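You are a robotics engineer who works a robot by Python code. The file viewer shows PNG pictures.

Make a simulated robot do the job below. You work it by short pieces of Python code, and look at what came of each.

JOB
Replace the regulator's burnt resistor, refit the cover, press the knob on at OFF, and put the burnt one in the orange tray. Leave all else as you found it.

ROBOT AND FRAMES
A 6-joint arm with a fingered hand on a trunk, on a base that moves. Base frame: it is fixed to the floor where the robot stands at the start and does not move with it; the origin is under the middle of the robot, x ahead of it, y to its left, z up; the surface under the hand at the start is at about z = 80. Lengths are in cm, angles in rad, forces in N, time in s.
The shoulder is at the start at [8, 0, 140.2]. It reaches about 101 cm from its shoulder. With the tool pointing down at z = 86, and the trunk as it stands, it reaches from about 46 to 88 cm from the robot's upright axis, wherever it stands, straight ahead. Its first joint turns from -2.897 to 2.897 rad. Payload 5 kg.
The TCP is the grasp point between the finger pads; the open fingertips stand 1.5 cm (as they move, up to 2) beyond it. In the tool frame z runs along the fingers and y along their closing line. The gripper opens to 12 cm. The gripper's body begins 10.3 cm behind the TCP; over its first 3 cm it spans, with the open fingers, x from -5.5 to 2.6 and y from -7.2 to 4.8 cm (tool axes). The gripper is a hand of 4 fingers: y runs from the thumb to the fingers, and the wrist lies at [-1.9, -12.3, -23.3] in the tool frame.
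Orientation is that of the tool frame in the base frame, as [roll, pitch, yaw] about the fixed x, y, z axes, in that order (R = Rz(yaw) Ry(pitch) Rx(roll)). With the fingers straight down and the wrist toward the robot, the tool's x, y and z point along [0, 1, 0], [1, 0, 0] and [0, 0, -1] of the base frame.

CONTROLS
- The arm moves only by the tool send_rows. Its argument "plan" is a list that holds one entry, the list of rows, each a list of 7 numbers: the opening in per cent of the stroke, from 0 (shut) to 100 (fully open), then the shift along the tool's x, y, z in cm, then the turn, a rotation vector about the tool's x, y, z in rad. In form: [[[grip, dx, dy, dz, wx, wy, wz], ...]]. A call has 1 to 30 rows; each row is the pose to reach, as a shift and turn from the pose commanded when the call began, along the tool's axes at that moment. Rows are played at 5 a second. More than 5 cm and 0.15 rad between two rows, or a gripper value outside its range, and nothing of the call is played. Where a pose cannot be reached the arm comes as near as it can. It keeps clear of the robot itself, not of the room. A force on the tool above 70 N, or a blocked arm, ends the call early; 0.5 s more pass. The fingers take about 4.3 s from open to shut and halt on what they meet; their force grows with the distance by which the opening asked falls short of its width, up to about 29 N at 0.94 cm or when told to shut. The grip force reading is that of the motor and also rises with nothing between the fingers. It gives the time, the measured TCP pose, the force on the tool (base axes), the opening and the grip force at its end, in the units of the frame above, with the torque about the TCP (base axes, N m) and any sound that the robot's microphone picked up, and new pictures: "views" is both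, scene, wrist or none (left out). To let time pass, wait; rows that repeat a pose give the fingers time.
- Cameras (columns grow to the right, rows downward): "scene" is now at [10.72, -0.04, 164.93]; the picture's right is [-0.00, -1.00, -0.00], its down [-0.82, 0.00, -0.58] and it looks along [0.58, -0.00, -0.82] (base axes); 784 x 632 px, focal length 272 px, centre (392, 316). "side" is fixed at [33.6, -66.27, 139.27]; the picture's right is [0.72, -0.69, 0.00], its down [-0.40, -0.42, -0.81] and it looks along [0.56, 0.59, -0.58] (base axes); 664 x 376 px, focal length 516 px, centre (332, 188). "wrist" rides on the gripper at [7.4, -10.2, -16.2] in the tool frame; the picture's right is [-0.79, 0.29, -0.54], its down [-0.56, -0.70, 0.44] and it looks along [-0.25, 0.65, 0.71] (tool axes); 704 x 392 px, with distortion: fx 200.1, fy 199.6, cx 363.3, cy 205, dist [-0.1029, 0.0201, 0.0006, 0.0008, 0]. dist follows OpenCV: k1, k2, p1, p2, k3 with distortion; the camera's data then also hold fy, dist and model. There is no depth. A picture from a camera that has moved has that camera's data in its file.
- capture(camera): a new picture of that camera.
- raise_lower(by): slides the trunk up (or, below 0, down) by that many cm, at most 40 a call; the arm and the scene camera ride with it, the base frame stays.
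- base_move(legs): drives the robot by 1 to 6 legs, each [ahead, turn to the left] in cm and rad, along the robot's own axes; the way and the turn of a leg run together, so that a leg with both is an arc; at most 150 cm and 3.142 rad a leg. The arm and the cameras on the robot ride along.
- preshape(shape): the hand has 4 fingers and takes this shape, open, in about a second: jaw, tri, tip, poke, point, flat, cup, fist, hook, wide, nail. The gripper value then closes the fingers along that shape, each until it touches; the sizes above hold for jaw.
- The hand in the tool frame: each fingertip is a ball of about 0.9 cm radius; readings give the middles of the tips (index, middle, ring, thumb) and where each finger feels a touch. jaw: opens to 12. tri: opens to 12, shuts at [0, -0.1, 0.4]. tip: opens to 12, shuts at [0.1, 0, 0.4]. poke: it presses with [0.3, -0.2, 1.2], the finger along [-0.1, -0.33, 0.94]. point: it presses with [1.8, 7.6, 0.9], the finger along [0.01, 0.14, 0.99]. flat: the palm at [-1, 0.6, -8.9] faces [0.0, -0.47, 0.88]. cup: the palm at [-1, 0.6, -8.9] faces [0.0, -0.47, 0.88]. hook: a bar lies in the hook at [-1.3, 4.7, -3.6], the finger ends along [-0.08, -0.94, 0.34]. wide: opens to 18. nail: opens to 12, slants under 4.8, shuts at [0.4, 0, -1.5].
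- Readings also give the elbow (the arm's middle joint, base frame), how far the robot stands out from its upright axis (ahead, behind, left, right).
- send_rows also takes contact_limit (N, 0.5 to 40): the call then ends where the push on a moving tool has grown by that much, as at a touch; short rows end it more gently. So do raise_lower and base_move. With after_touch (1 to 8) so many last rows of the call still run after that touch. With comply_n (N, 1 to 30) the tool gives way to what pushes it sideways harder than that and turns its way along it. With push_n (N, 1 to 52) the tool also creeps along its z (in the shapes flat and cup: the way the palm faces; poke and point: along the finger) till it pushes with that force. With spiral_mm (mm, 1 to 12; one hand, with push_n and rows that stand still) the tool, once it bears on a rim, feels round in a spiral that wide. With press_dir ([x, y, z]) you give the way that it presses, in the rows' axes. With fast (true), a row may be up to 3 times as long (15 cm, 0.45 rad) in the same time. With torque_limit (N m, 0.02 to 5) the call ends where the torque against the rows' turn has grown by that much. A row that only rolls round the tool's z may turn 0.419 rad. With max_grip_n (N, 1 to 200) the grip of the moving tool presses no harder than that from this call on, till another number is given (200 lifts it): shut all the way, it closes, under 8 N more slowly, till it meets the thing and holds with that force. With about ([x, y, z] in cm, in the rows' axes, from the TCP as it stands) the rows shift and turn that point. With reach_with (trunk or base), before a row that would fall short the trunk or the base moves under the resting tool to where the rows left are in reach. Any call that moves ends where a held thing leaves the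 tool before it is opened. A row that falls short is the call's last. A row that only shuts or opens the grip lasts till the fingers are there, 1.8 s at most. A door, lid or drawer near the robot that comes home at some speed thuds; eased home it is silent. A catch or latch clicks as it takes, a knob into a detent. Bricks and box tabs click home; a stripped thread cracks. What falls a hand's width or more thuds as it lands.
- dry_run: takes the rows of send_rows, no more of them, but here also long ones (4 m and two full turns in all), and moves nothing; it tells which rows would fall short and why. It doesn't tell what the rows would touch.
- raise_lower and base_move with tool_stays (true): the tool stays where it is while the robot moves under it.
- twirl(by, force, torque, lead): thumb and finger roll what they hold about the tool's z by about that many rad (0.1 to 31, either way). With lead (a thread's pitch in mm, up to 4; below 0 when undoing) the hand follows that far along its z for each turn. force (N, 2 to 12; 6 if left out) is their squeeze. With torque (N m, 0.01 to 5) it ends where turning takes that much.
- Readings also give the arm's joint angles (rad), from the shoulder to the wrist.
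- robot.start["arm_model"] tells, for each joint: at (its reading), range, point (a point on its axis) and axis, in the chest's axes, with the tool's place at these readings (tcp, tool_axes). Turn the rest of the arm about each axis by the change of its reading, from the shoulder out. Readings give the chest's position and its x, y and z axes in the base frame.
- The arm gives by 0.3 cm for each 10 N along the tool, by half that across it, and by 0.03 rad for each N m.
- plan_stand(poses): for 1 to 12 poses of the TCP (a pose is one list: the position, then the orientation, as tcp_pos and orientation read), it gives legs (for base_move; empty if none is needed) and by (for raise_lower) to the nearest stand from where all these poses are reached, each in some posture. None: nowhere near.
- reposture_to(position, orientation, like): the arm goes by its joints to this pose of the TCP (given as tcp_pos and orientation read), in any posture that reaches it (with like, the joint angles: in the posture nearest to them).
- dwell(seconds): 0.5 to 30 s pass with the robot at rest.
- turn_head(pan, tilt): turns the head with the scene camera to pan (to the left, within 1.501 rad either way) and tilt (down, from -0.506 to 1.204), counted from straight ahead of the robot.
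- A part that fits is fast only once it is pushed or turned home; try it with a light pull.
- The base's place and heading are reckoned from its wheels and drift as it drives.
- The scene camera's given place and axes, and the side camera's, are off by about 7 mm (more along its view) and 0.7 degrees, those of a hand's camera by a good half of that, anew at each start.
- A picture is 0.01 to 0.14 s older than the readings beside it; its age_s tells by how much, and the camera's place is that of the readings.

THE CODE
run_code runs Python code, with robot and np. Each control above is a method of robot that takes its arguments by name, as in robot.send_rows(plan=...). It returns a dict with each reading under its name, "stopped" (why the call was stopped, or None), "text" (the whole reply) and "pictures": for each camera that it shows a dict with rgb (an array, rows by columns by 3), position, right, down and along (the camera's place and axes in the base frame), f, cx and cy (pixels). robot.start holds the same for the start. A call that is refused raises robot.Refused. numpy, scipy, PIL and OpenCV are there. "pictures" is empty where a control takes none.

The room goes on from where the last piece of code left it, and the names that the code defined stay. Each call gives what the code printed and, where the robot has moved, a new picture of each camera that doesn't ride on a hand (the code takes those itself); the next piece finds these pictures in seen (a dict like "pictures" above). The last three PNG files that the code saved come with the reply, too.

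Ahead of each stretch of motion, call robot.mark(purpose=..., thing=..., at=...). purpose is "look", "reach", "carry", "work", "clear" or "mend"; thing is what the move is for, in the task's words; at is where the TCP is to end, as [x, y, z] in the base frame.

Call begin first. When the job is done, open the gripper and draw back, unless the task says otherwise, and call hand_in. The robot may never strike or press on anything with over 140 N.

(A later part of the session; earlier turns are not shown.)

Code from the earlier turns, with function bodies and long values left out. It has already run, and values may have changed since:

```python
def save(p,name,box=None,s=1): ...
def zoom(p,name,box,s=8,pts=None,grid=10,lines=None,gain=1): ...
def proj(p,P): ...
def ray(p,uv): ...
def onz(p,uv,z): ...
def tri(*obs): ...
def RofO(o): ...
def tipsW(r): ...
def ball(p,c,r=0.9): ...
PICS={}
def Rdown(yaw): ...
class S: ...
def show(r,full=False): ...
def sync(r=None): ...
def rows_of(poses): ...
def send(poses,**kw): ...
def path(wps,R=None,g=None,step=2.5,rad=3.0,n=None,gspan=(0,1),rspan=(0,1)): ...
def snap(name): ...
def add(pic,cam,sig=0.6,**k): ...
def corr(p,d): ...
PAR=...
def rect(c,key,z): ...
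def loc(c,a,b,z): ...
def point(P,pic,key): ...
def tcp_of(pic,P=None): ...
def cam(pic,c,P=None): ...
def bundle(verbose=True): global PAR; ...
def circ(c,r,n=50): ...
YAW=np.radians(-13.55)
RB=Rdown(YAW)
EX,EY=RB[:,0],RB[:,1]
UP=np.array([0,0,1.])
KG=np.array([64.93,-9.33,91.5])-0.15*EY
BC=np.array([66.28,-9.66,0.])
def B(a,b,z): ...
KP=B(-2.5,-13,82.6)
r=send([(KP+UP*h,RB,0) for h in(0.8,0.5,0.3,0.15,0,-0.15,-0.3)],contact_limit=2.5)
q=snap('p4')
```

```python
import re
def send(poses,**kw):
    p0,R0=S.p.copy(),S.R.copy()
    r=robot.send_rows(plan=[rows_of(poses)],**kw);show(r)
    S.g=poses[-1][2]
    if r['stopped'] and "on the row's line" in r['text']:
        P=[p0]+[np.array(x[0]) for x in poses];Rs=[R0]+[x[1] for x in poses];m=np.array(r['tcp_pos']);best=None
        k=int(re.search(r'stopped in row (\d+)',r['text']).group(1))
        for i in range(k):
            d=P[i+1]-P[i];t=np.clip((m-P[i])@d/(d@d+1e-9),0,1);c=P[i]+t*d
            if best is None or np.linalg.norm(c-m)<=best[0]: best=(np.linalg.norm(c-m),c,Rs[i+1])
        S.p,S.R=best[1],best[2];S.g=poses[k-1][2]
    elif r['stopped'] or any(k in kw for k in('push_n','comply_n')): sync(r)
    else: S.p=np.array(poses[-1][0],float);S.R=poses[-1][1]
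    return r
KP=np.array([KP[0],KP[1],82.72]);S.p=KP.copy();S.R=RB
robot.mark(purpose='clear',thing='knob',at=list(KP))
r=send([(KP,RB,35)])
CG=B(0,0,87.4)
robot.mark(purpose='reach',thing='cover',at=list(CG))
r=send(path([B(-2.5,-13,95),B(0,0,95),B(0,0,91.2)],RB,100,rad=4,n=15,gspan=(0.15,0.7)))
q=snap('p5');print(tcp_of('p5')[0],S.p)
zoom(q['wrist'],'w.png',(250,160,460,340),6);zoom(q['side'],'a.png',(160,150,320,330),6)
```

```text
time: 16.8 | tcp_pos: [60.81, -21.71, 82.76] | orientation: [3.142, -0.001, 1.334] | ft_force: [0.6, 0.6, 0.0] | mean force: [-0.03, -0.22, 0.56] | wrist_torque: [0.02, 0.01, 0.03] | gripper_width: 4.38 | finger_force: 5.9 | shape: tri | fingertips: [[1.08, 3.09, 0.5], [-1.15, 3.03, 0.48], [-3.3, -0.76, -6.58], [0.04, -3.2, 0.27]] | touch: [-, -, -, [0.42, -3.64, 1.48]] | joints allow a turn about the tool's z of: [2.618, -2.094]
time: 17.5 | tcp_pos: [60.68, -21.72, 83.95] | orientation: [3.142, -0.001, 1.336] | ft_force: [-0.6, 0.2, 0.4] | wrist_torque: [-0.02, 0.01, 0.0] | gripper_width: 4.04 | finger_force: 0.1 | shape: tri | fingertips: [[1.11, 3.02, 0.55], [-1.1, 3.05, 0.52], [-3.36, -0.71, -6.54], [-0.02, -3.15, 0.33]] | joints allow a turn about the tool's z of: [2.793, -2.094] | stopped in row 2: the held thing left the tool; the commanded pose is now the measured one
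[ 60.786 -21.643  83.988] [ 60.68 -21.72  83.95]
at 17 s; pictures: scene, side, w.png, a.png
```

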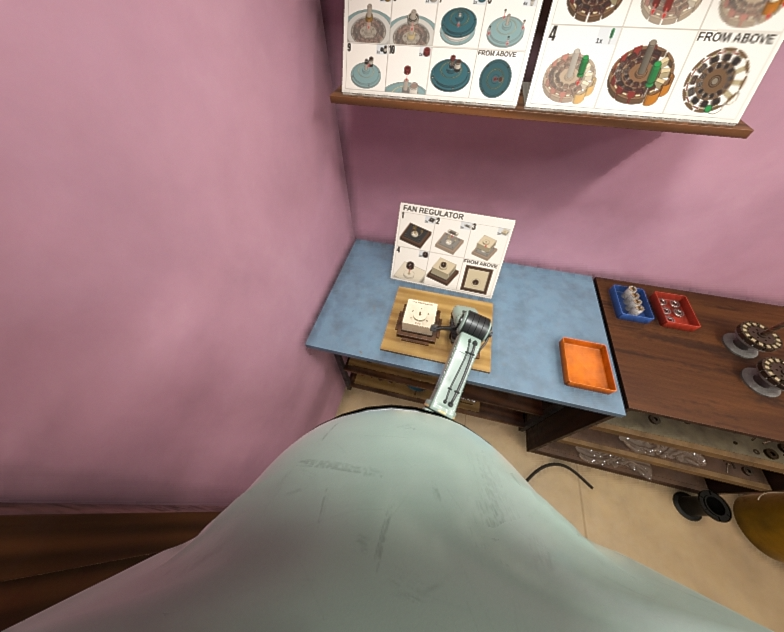

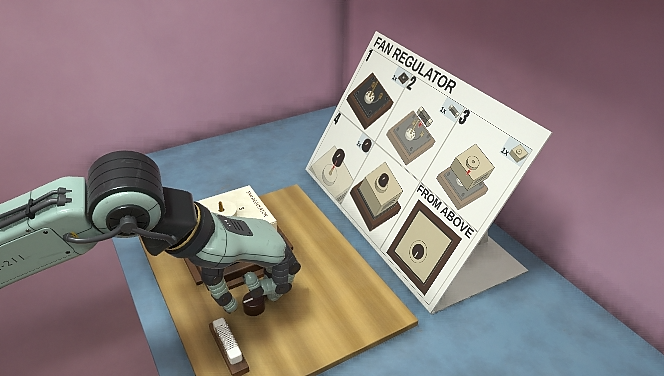

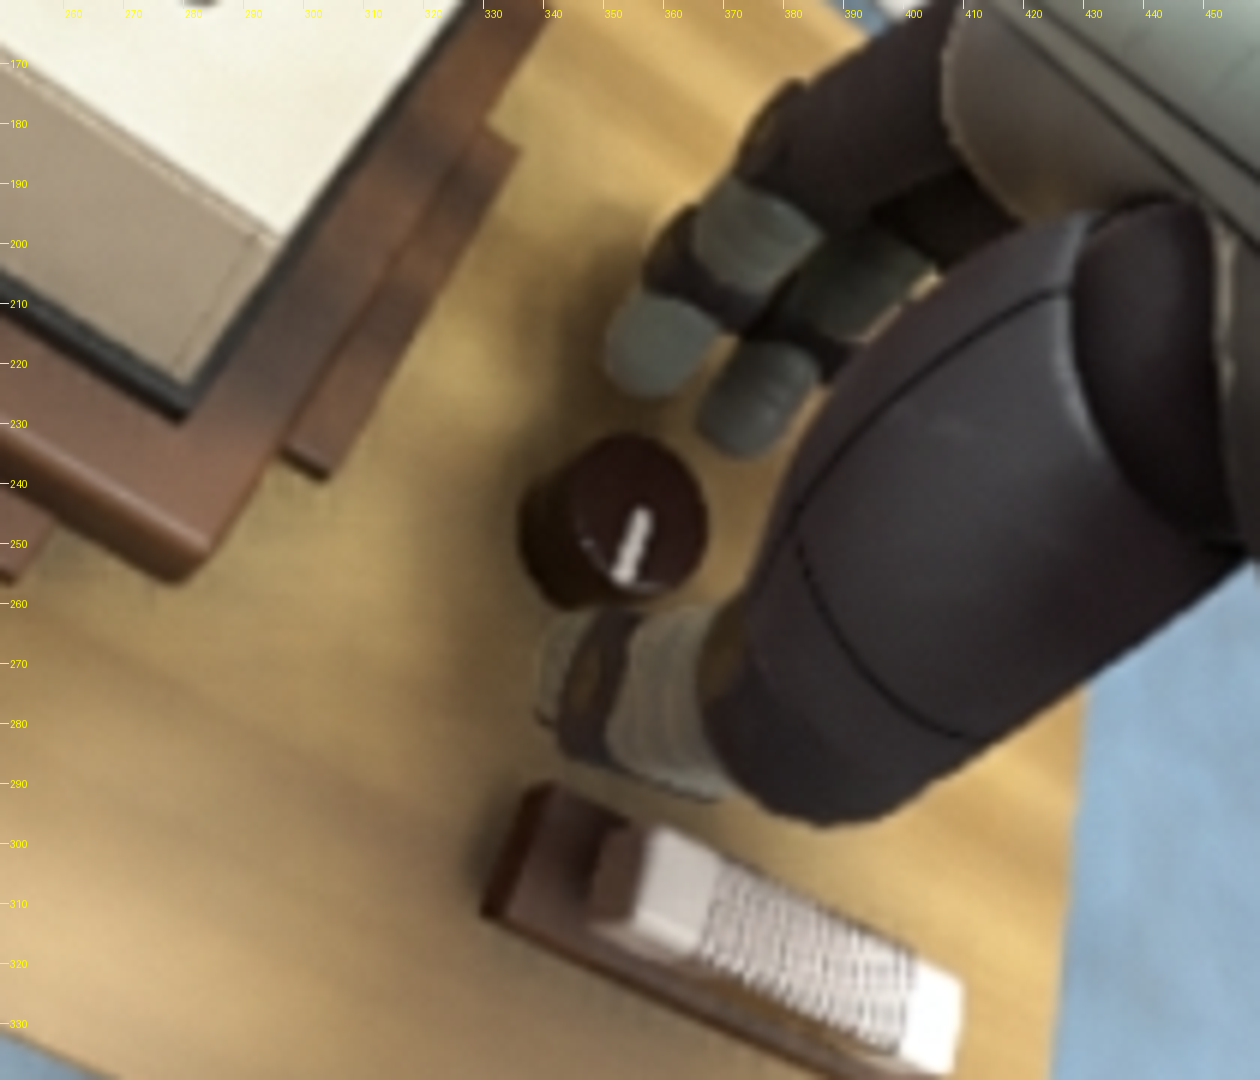

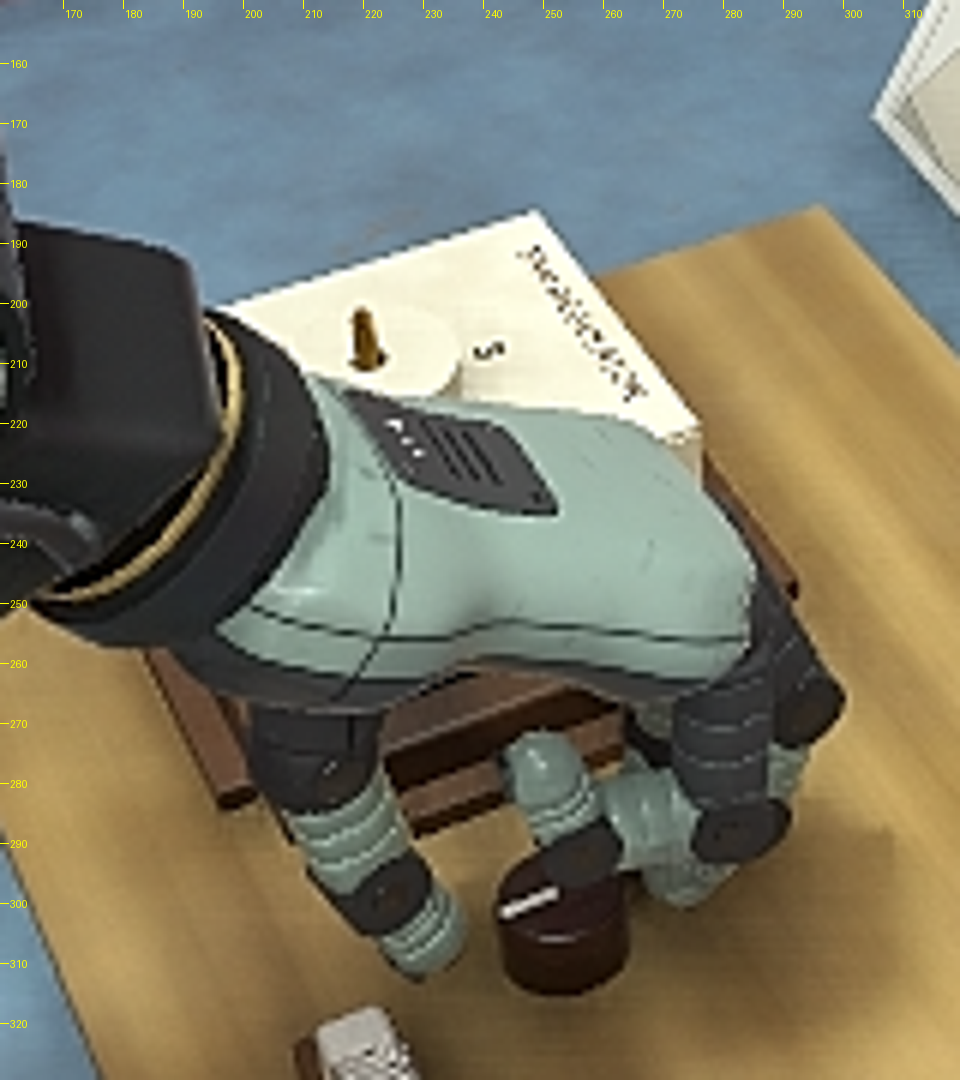

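```python
S.p=np.array([60.74,-21.69,83.97]);S.R=RB;S.g=35
r=send(path([B(-2.5,-13,95),B(0,0,95),B(0,0,91.2)],RB,100,rad=4,n=14,gspan=(0.1,0.65)))
q=snap('p6');print(tcp_of('p6')[0],S.p)
zoom(q['wrist'],'w.png',(250,160,420,320),7);zoom(q['side'],'a.png',(160,150,320,330),6)
zoom(PICS['p5']['wrist'],'b.png',(170,70,430,350),5)
```

```text
time: 20.7 | tcp_pos: [66.37, -9.69, 91.28] | orientation: [-3.14, -0.001, 1.336] | ft_force: [0.7, -0.3, -0.4] | wrist_torque: [0.0, 0.01, 0.01] | gripper_width: 11.46 | finger_force: 0.1 | shape: tri | fingertips: [[1.15, 6.78, 0.39], [-1.11, 6.82, 0.46], [-3.36, -0.71, -6.54], [-0.08, -7.02, 0.24]] | joints allow a turn about the tool's z of: [1.571, -2.618]
[66.317 -9.578 91.316] [66.28 -9.66 91.2 ]
at 21 s; pictures: scene, side, w.png, a.png, b.png
```

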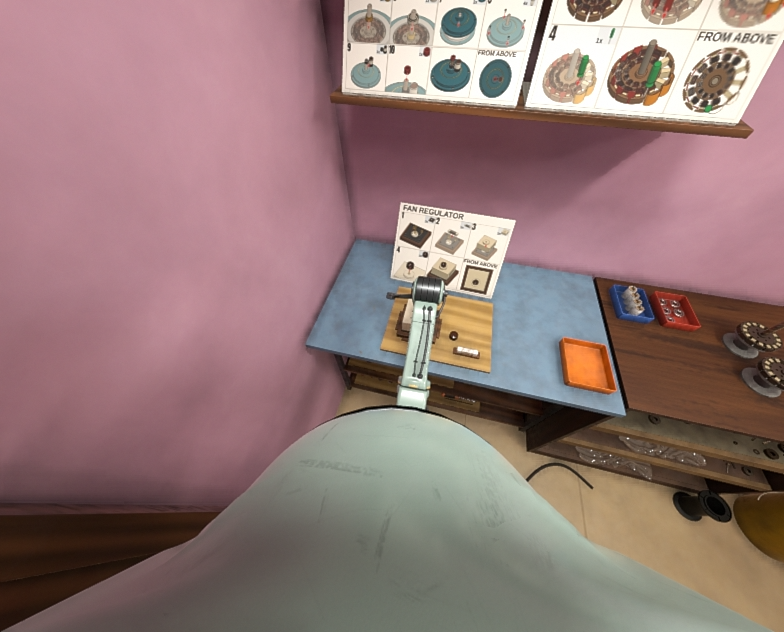

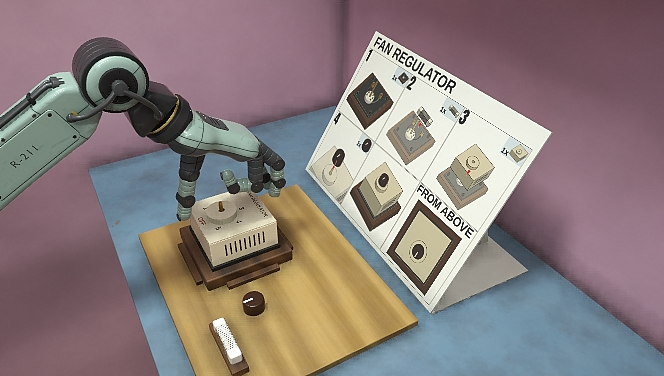

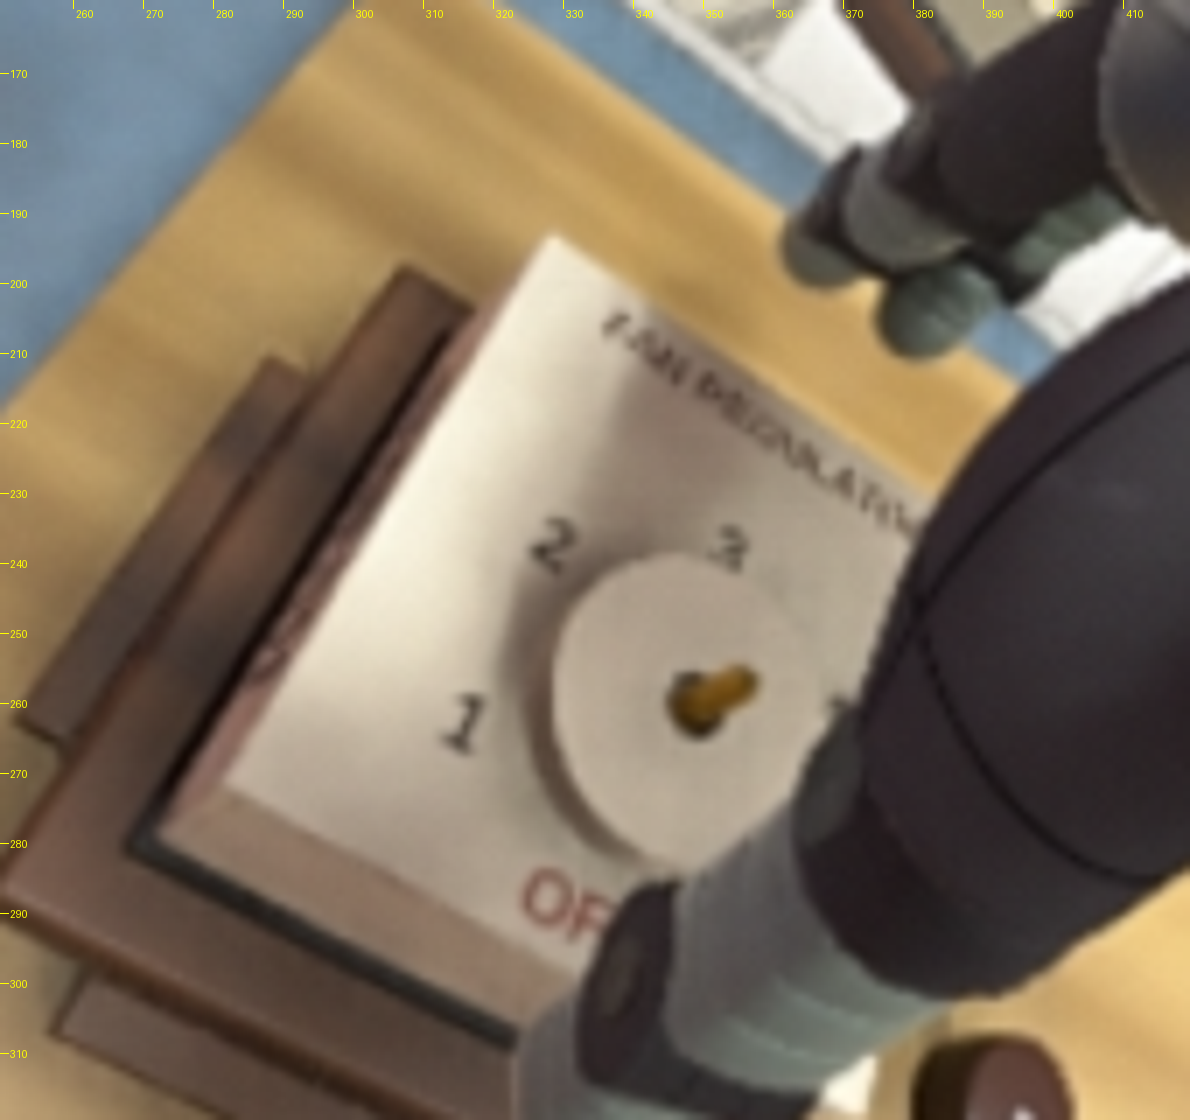

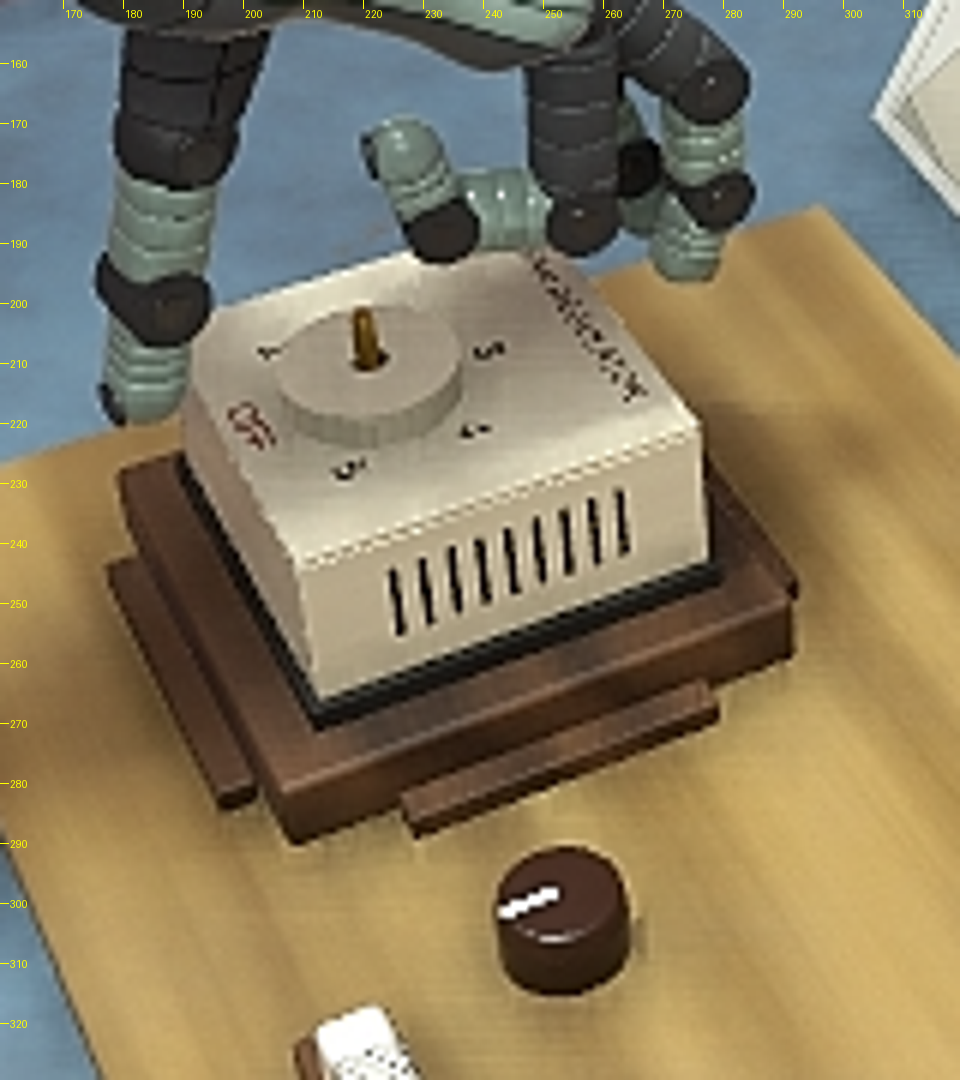

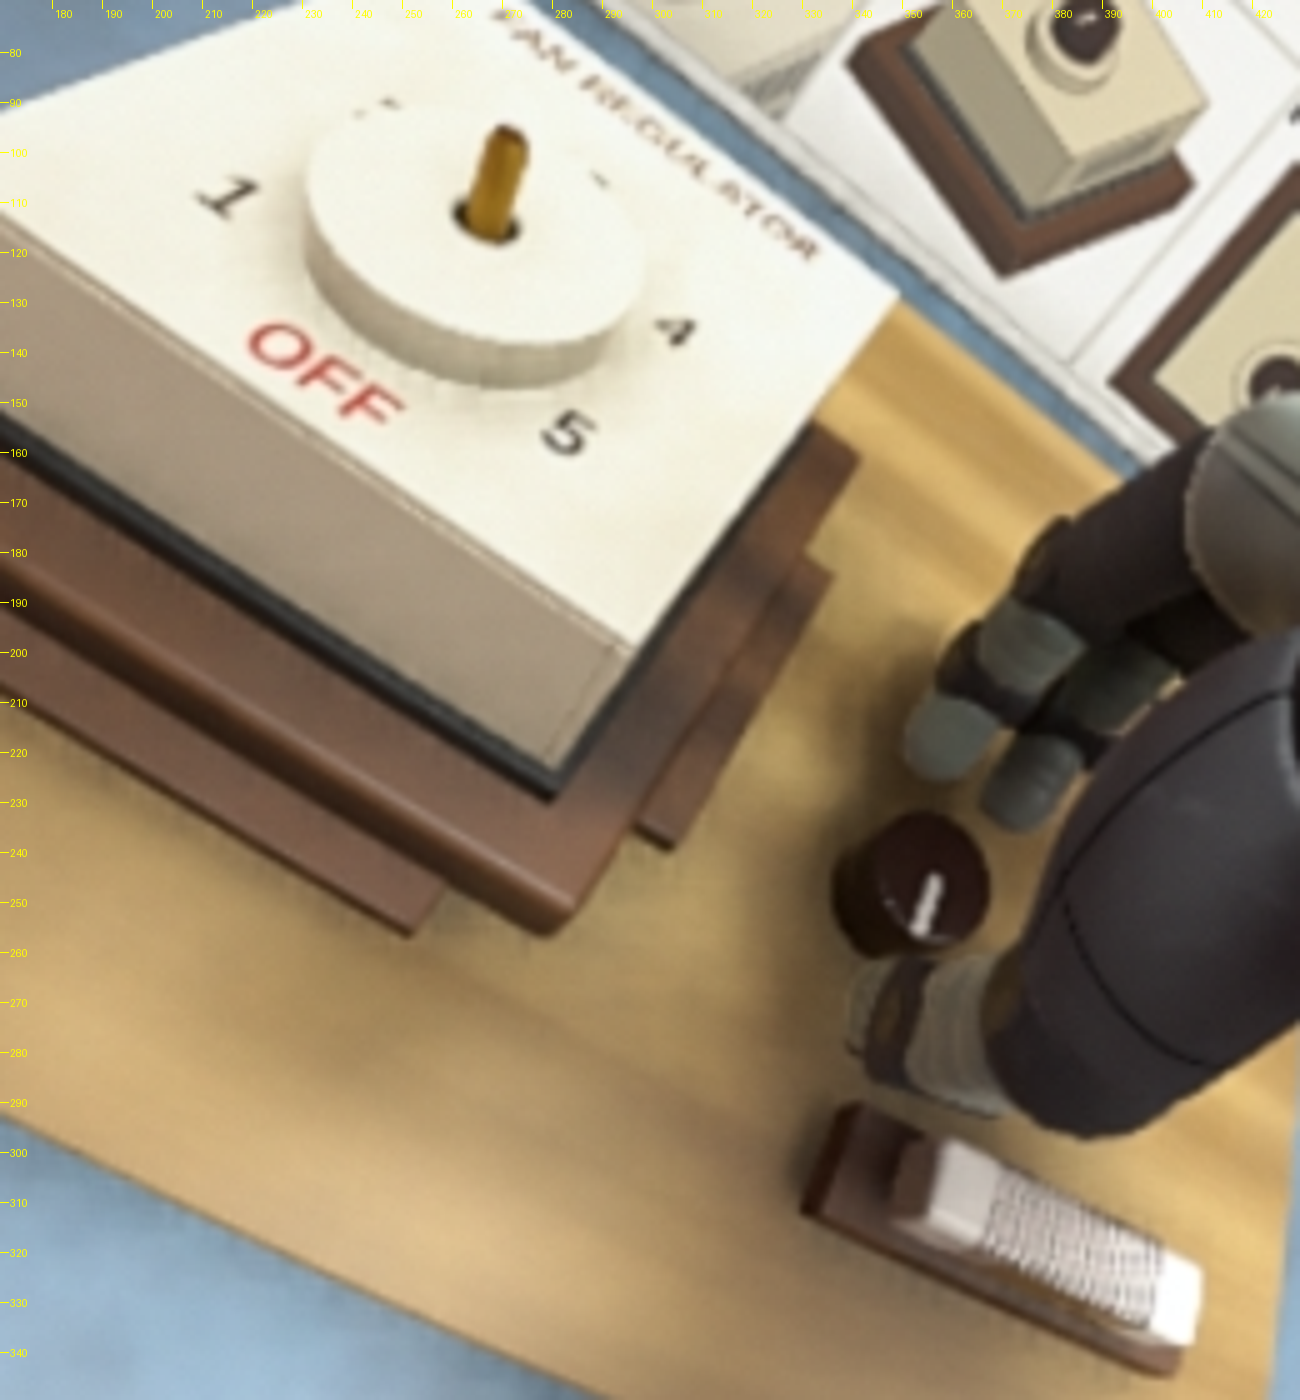

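```python
add('p5','wrist',0.6,cNR=(296.3,200.9),cFR=(349.9,128.5),dNR=(280.5,223.9),shaft=(271.3,96.5),hole=(266.9,113.9),t0=(357.3,217.7),t1=(372.6,228.3))
add('p6','wrist',0.6,cFL=(328.5,192.6),cNL=(281.2,270.9),dNL=(271.6,278.5),shaft=(355.5,256.9),hole=(348.8,260.4))
add('p0','side',0.6,shaft=(219.8,201.4),hole=(221.1,209.2))
add('p2','wrist',0.6,cFL=(332.5,183.4),cNL=(289.2,255.6),knob=(362,240.3))
bundle(False);print(PAR['shaft'],PAR['hole'],point(PAR,0,'knob'))
CG=B(0,0,87.6)
robot.mark(purpose='reach',thing='cover',at=list(CG))
r=send(path([CG],RB,100,n=4),contact_limit=5)
if not r['stopped']:
    r=send([(CG,RB,88),(CG,RB,70),(CG,RB,70)],max_grip_n=22)
q=snap('p7');print(tcp_of('p7')[0],S.p)
zoom(q['wrist'],'w.png',(250,160,420,320),7);zoom(q['side'],'a.png',(160,150,320,330),6)
```

```text
cost 31.29680556014296 204
side [-0.116 -0.217  0.822 -0.004  0.004 -0.006] +- [0.3   0.257 0.299 0.003 0.004 0.003]
wrist [ 0.159  0.007 -0.397 -0.009  0.009 -0.005] +- [0.09  0.09  0.103 0.003 0.004 0.003]
box [66.255 -9.714 -0.239 10.678 10.648 88.751  4.49  -1.361 91.775] +- [0.073 0.058 0.004 0.055 0.051 0.088 0.082 0.052 0.113]
board [ 66.458 -17.566  -0.236  30.007  38.084  80.946] +- [0.123 0.11  0.005 0.187 0.214 0.187]
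big ('p0', 'side', 'knob') [-0.085  0.924]
big ('p1', 'wrist', 't0') [ 0.575 -1.329]
[64.883 -9.34  91.307] [64.871 -9.394 89.818] [64.933 -9.391 91.775]
time: 22.5 | tcp_pos: [66.3, -9.47, 87.72] | orientation: [-3.14, -0.001, 1.336] | ft_force: [-1.3, 0.5, 0.7] | wrist_torque: [0.03, -0.03, 0.01] | gripper_width: 11.46 | finger_force: 0.1 | shape: tri | fingertips: [[1.15, 6.78, 0.39], [-1.11, 6.82, 0.46], [-3.36, -0.71, -6.54], [-0.08, -7.02, 0.24]] | joints allow a turn about the tool's z of: [1.92, -2.269]
time: 24.0 | tcp_pos: [66.23, -9.5, 87.72] | orientation: [3.138, -0.002, 1.333] | ft_force: [-3.2, 0.2, 1.0] | mean force: [-1.97, 0.43, 0.94] | wrist_torque: [-0.06, -0.12, -0.1] | gripper_width: 10.52 | finger_force: 22.0 | shape: tri | fingertips: [[1.09, 6.08, 0.45], [-1.1, 5.96, 0.46], [-3.3, -0.75, -7.41], [0.05, -5.87, 0.33]] | touch: [[1.26, 5.39, -0.99], [-1.08, 5.39, 0.54], -, [-0.02, -5.22, -0.46]] | joints allow a turn about the tool's z of: [1.92, -2.269]
[66.284 -9.537 87.692] [66.28 -9.66 87.6 ]
at 24 s; pictures: scene, side, w.png, a.png
```

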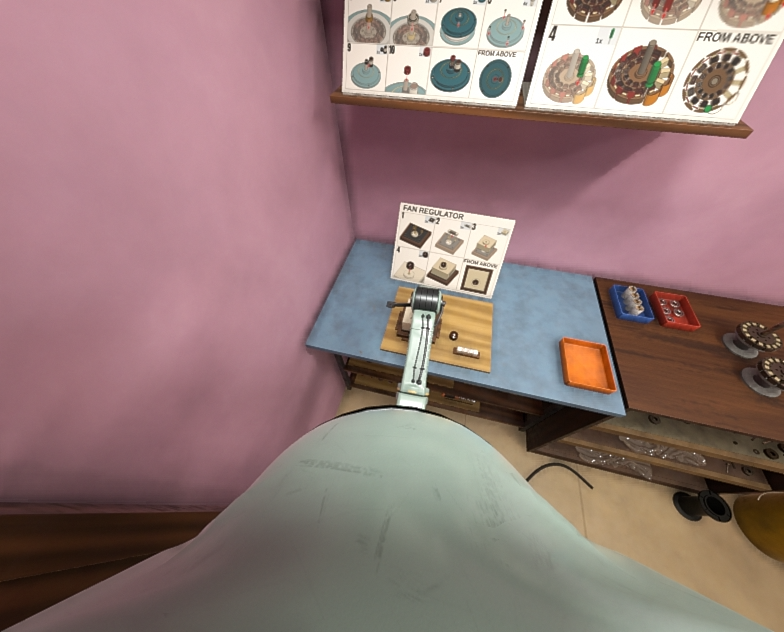

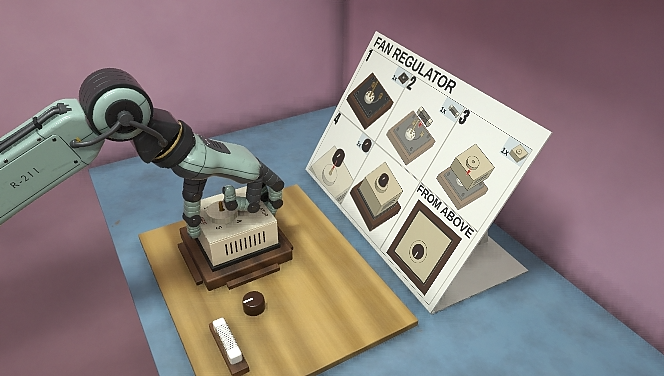

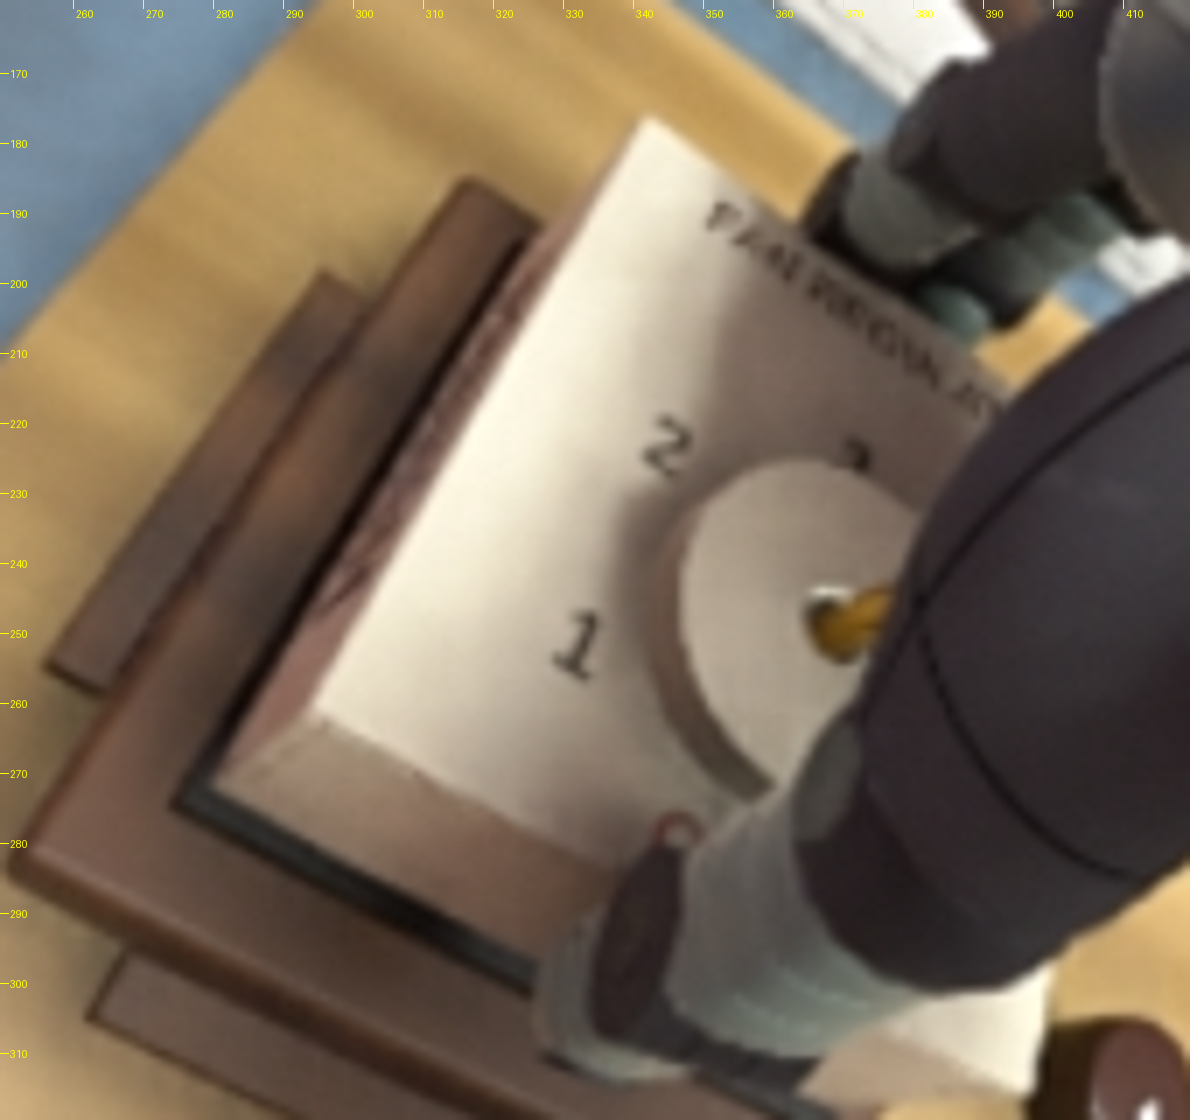

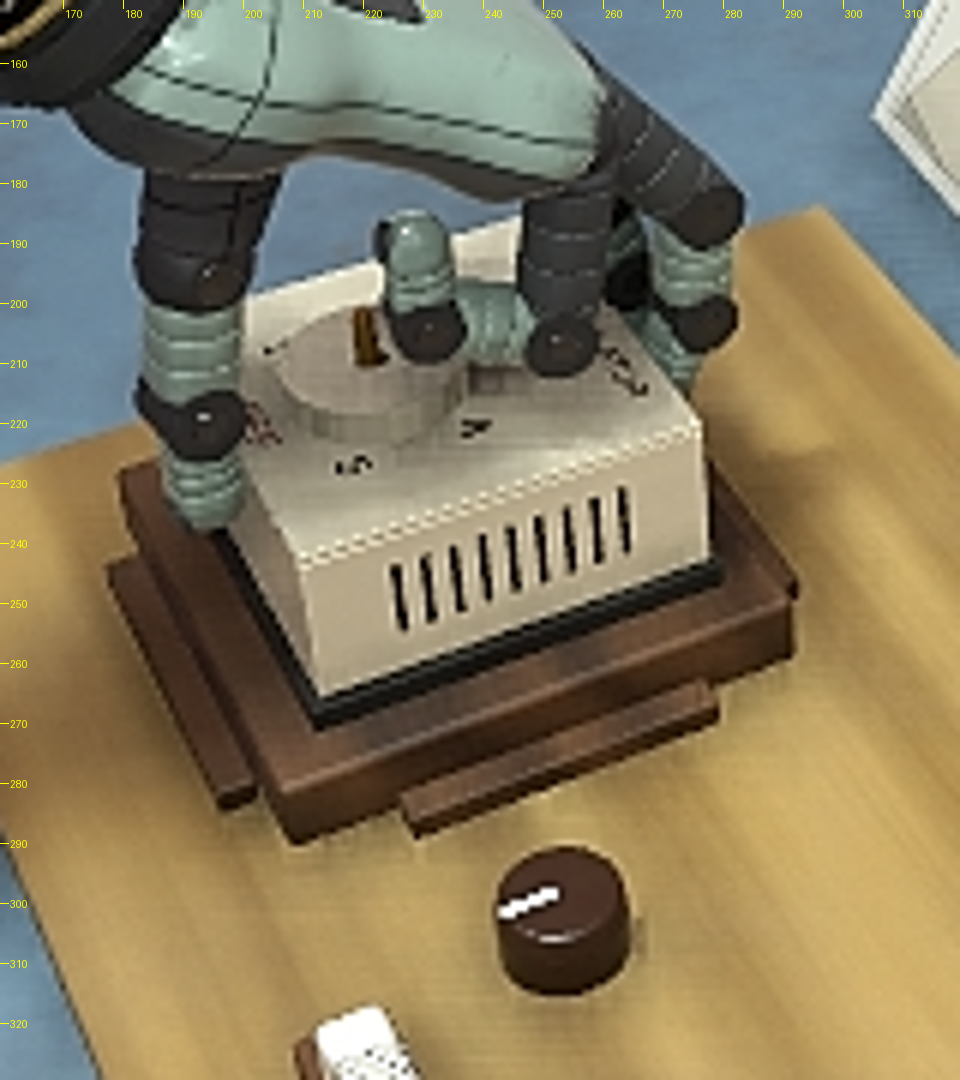

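```python
robot.mark(purpose='work',thing='cover',at=list(CG+9*UP))
r=send([(CG+UP*h-0.05*EY,RB,70) for h in(0.2,0.5,0.9,1.4,2,3,4.2,5.5,6.8,8,9)],contact_limit=25)
q=snap('p8');print(tcp_of('p8')[0],S.p)
zoom(q['wrist'],'w.png',(250,160,420,320),7);zoom(q['side'],'a.png',(160,120,320,300),6)
```

```text
time: 28.3 | tcp_pos: [66.34, -9.45, 96.77] | orientation: [3.141, -0.002, 1.337] | ft_force: [-0.1, 0.4, -1.0] | wrist_torque: [-0.05, -0.02, -0.04] | gripper_width: 10.54 | finger_force: 22.3 | shape: tri | fingertips: [[1.09, 6.08, 0.45], [-1.14, 6.15, 0.5], [-3.29, -0.46, -7.72], [0.05, -5.87, 0.33]] | touch: [[1.22, 5.37, -0.55], [-1.15, 5.39, 0.48], -, [0.01, -5.17, -0.31]] | joints allow a turn about the tool's z of: [1.396, -1.745]
[66.425 -9.602 96.771] [66.231 -9.648 96.6  ]
at 28 s; pictures: scene, side, w.png, a.png
```

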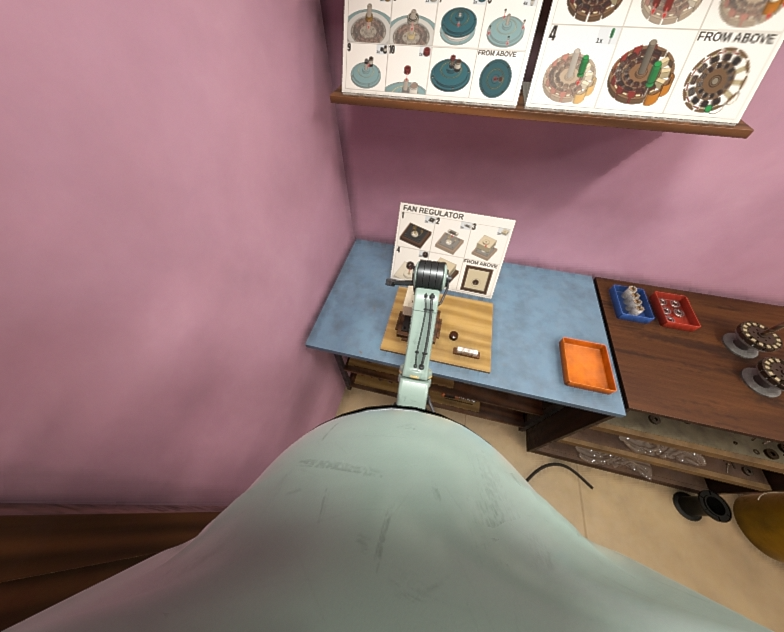

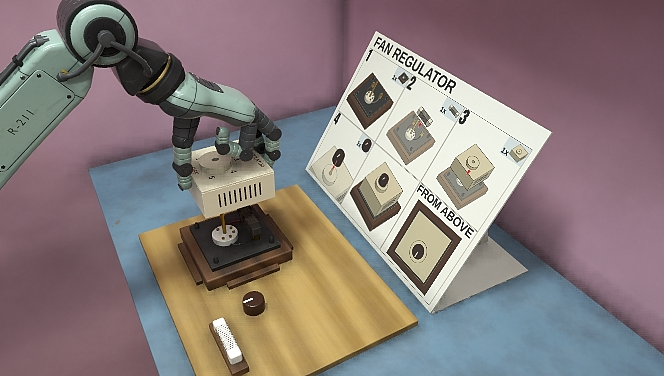

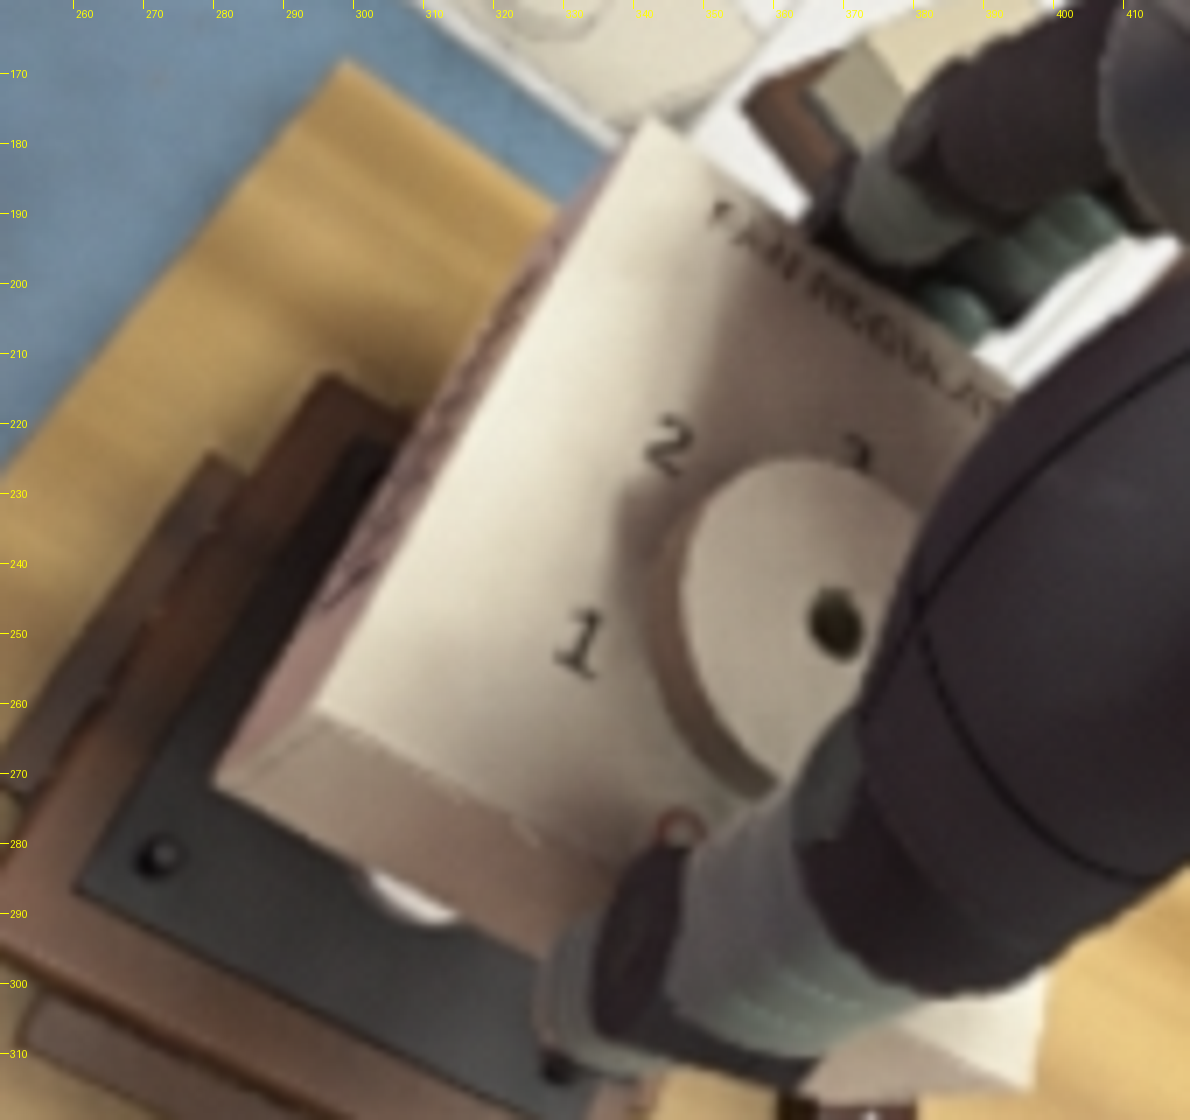

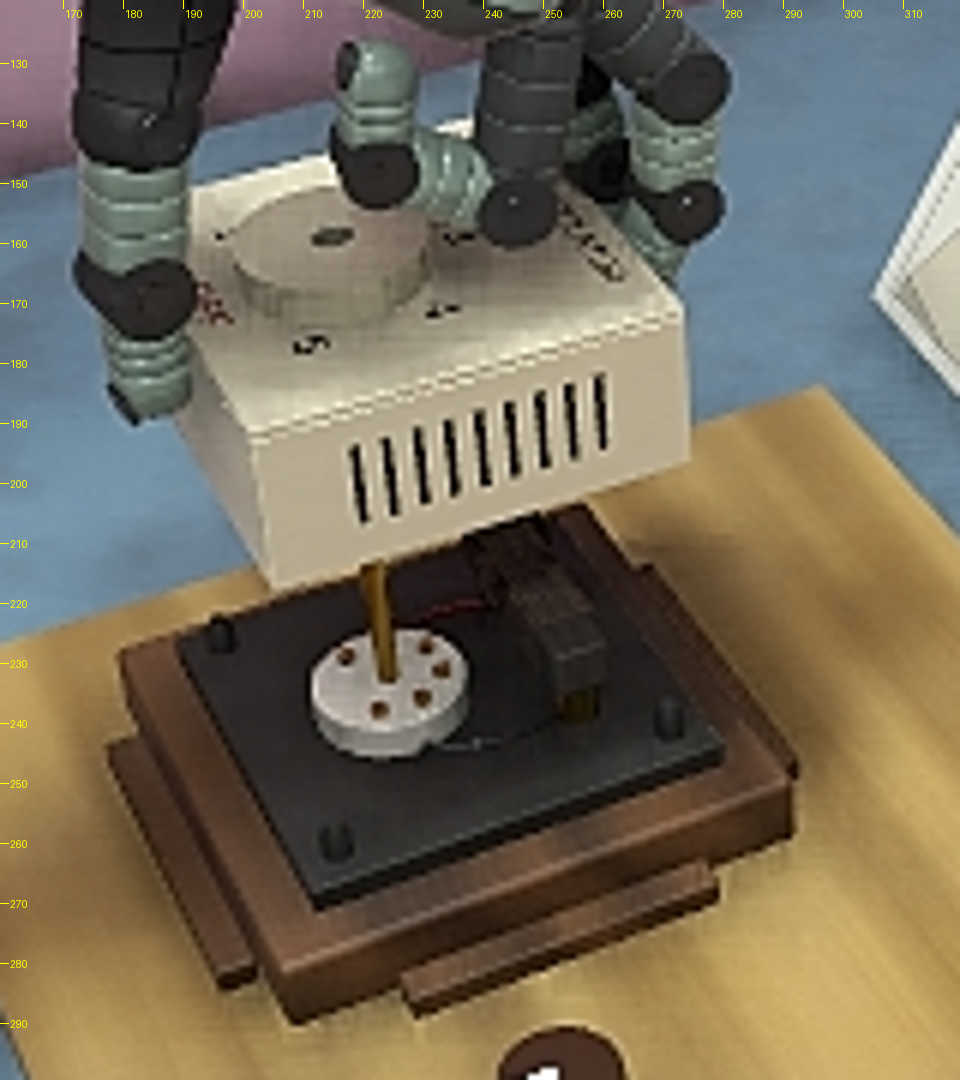

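```python
off=np.array([0.1,0.12,0.13]);S.p=S.p+off;CG=CG+off-0.05*EY
CP=B(8.5,-19.5,84.45)
robot.mark(purpose='carry',thing='cover',at=list(CP))
r=send(path([B(8.5,-19.5,96.7),CP+1.2*UP],RB,rad=5,step=2.5))
r=send([(CP+UP*h,RB,70) for h in(0.8,0.5,0.3,0.15,0,-0.15,-0.3)],contact_limit=2.5)
q=snap('p9');print(tcp_of('p9')[0],S.p,CP)
save(q['wrist'],'w.png',s=2);zoom(q['side'],'a.png',(180,185,295,285),10,gain=1.6)
```

```text
time: 32.0 | tcp_pos: [69.94, -30.74, 85.7] | orientation: [-3.141, -0.002, 1.337] | ft_force: [-0.2, 0.8, -1.6] | wrist_torque: [-0.01, 0.01, -0.03] | gripper_width: 10.54 | finger_force: 22.4 | shape: tri | fingertips: [[1.09, 6.08, 0.45], [-1.14, 6.15, 0.5], [-3.29, -0.46, -7.72], [-0.07, -5.94, 0.41]] | touch: [[1.18, 5.52, -0.65], [-1.12, 5.4, 0.49], -, [0.01, -5.28, -0.35]] | joints allow a turn about the tool's z of: [1.745, -0.873]
time: 33.4 | tcp_pos: [69.97, -30.49, 84.8] | orientation: [3.139, -0.002, 1.337] | ft_force: [-0.4, -0.1, 0.2] | wrist_torque: [0.01, -0.08, -0.03] | gripper_width: 10.46 | finger_force: 21.9 | shape: tri | fingertips: [[1.09, 6.08, 0.45], [-1.14, 6.15, 0.5], [-3.29, -0.46, -7.72], [-0.01, -5.92, 0.46]] | touch: [[1.21, 5.39, -1.03], [-1.09, 5.47, 0.51], -, [-0.09, -5.22, -0.3]] | joints allow a turn about the tool's z of: [1.745, -0.873] | stopped in row 5: the force on the tool changed by as much as was asked; the commanded pose now lies on the row's line, as far along as the tool got
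[ 69.996 -30.62   84.682] [ 69.975 -30.609  84.8  ] [ 69.975 -30.609  84.45 ]
at 33 s; pictures: scene, side, w.png, a.png
```

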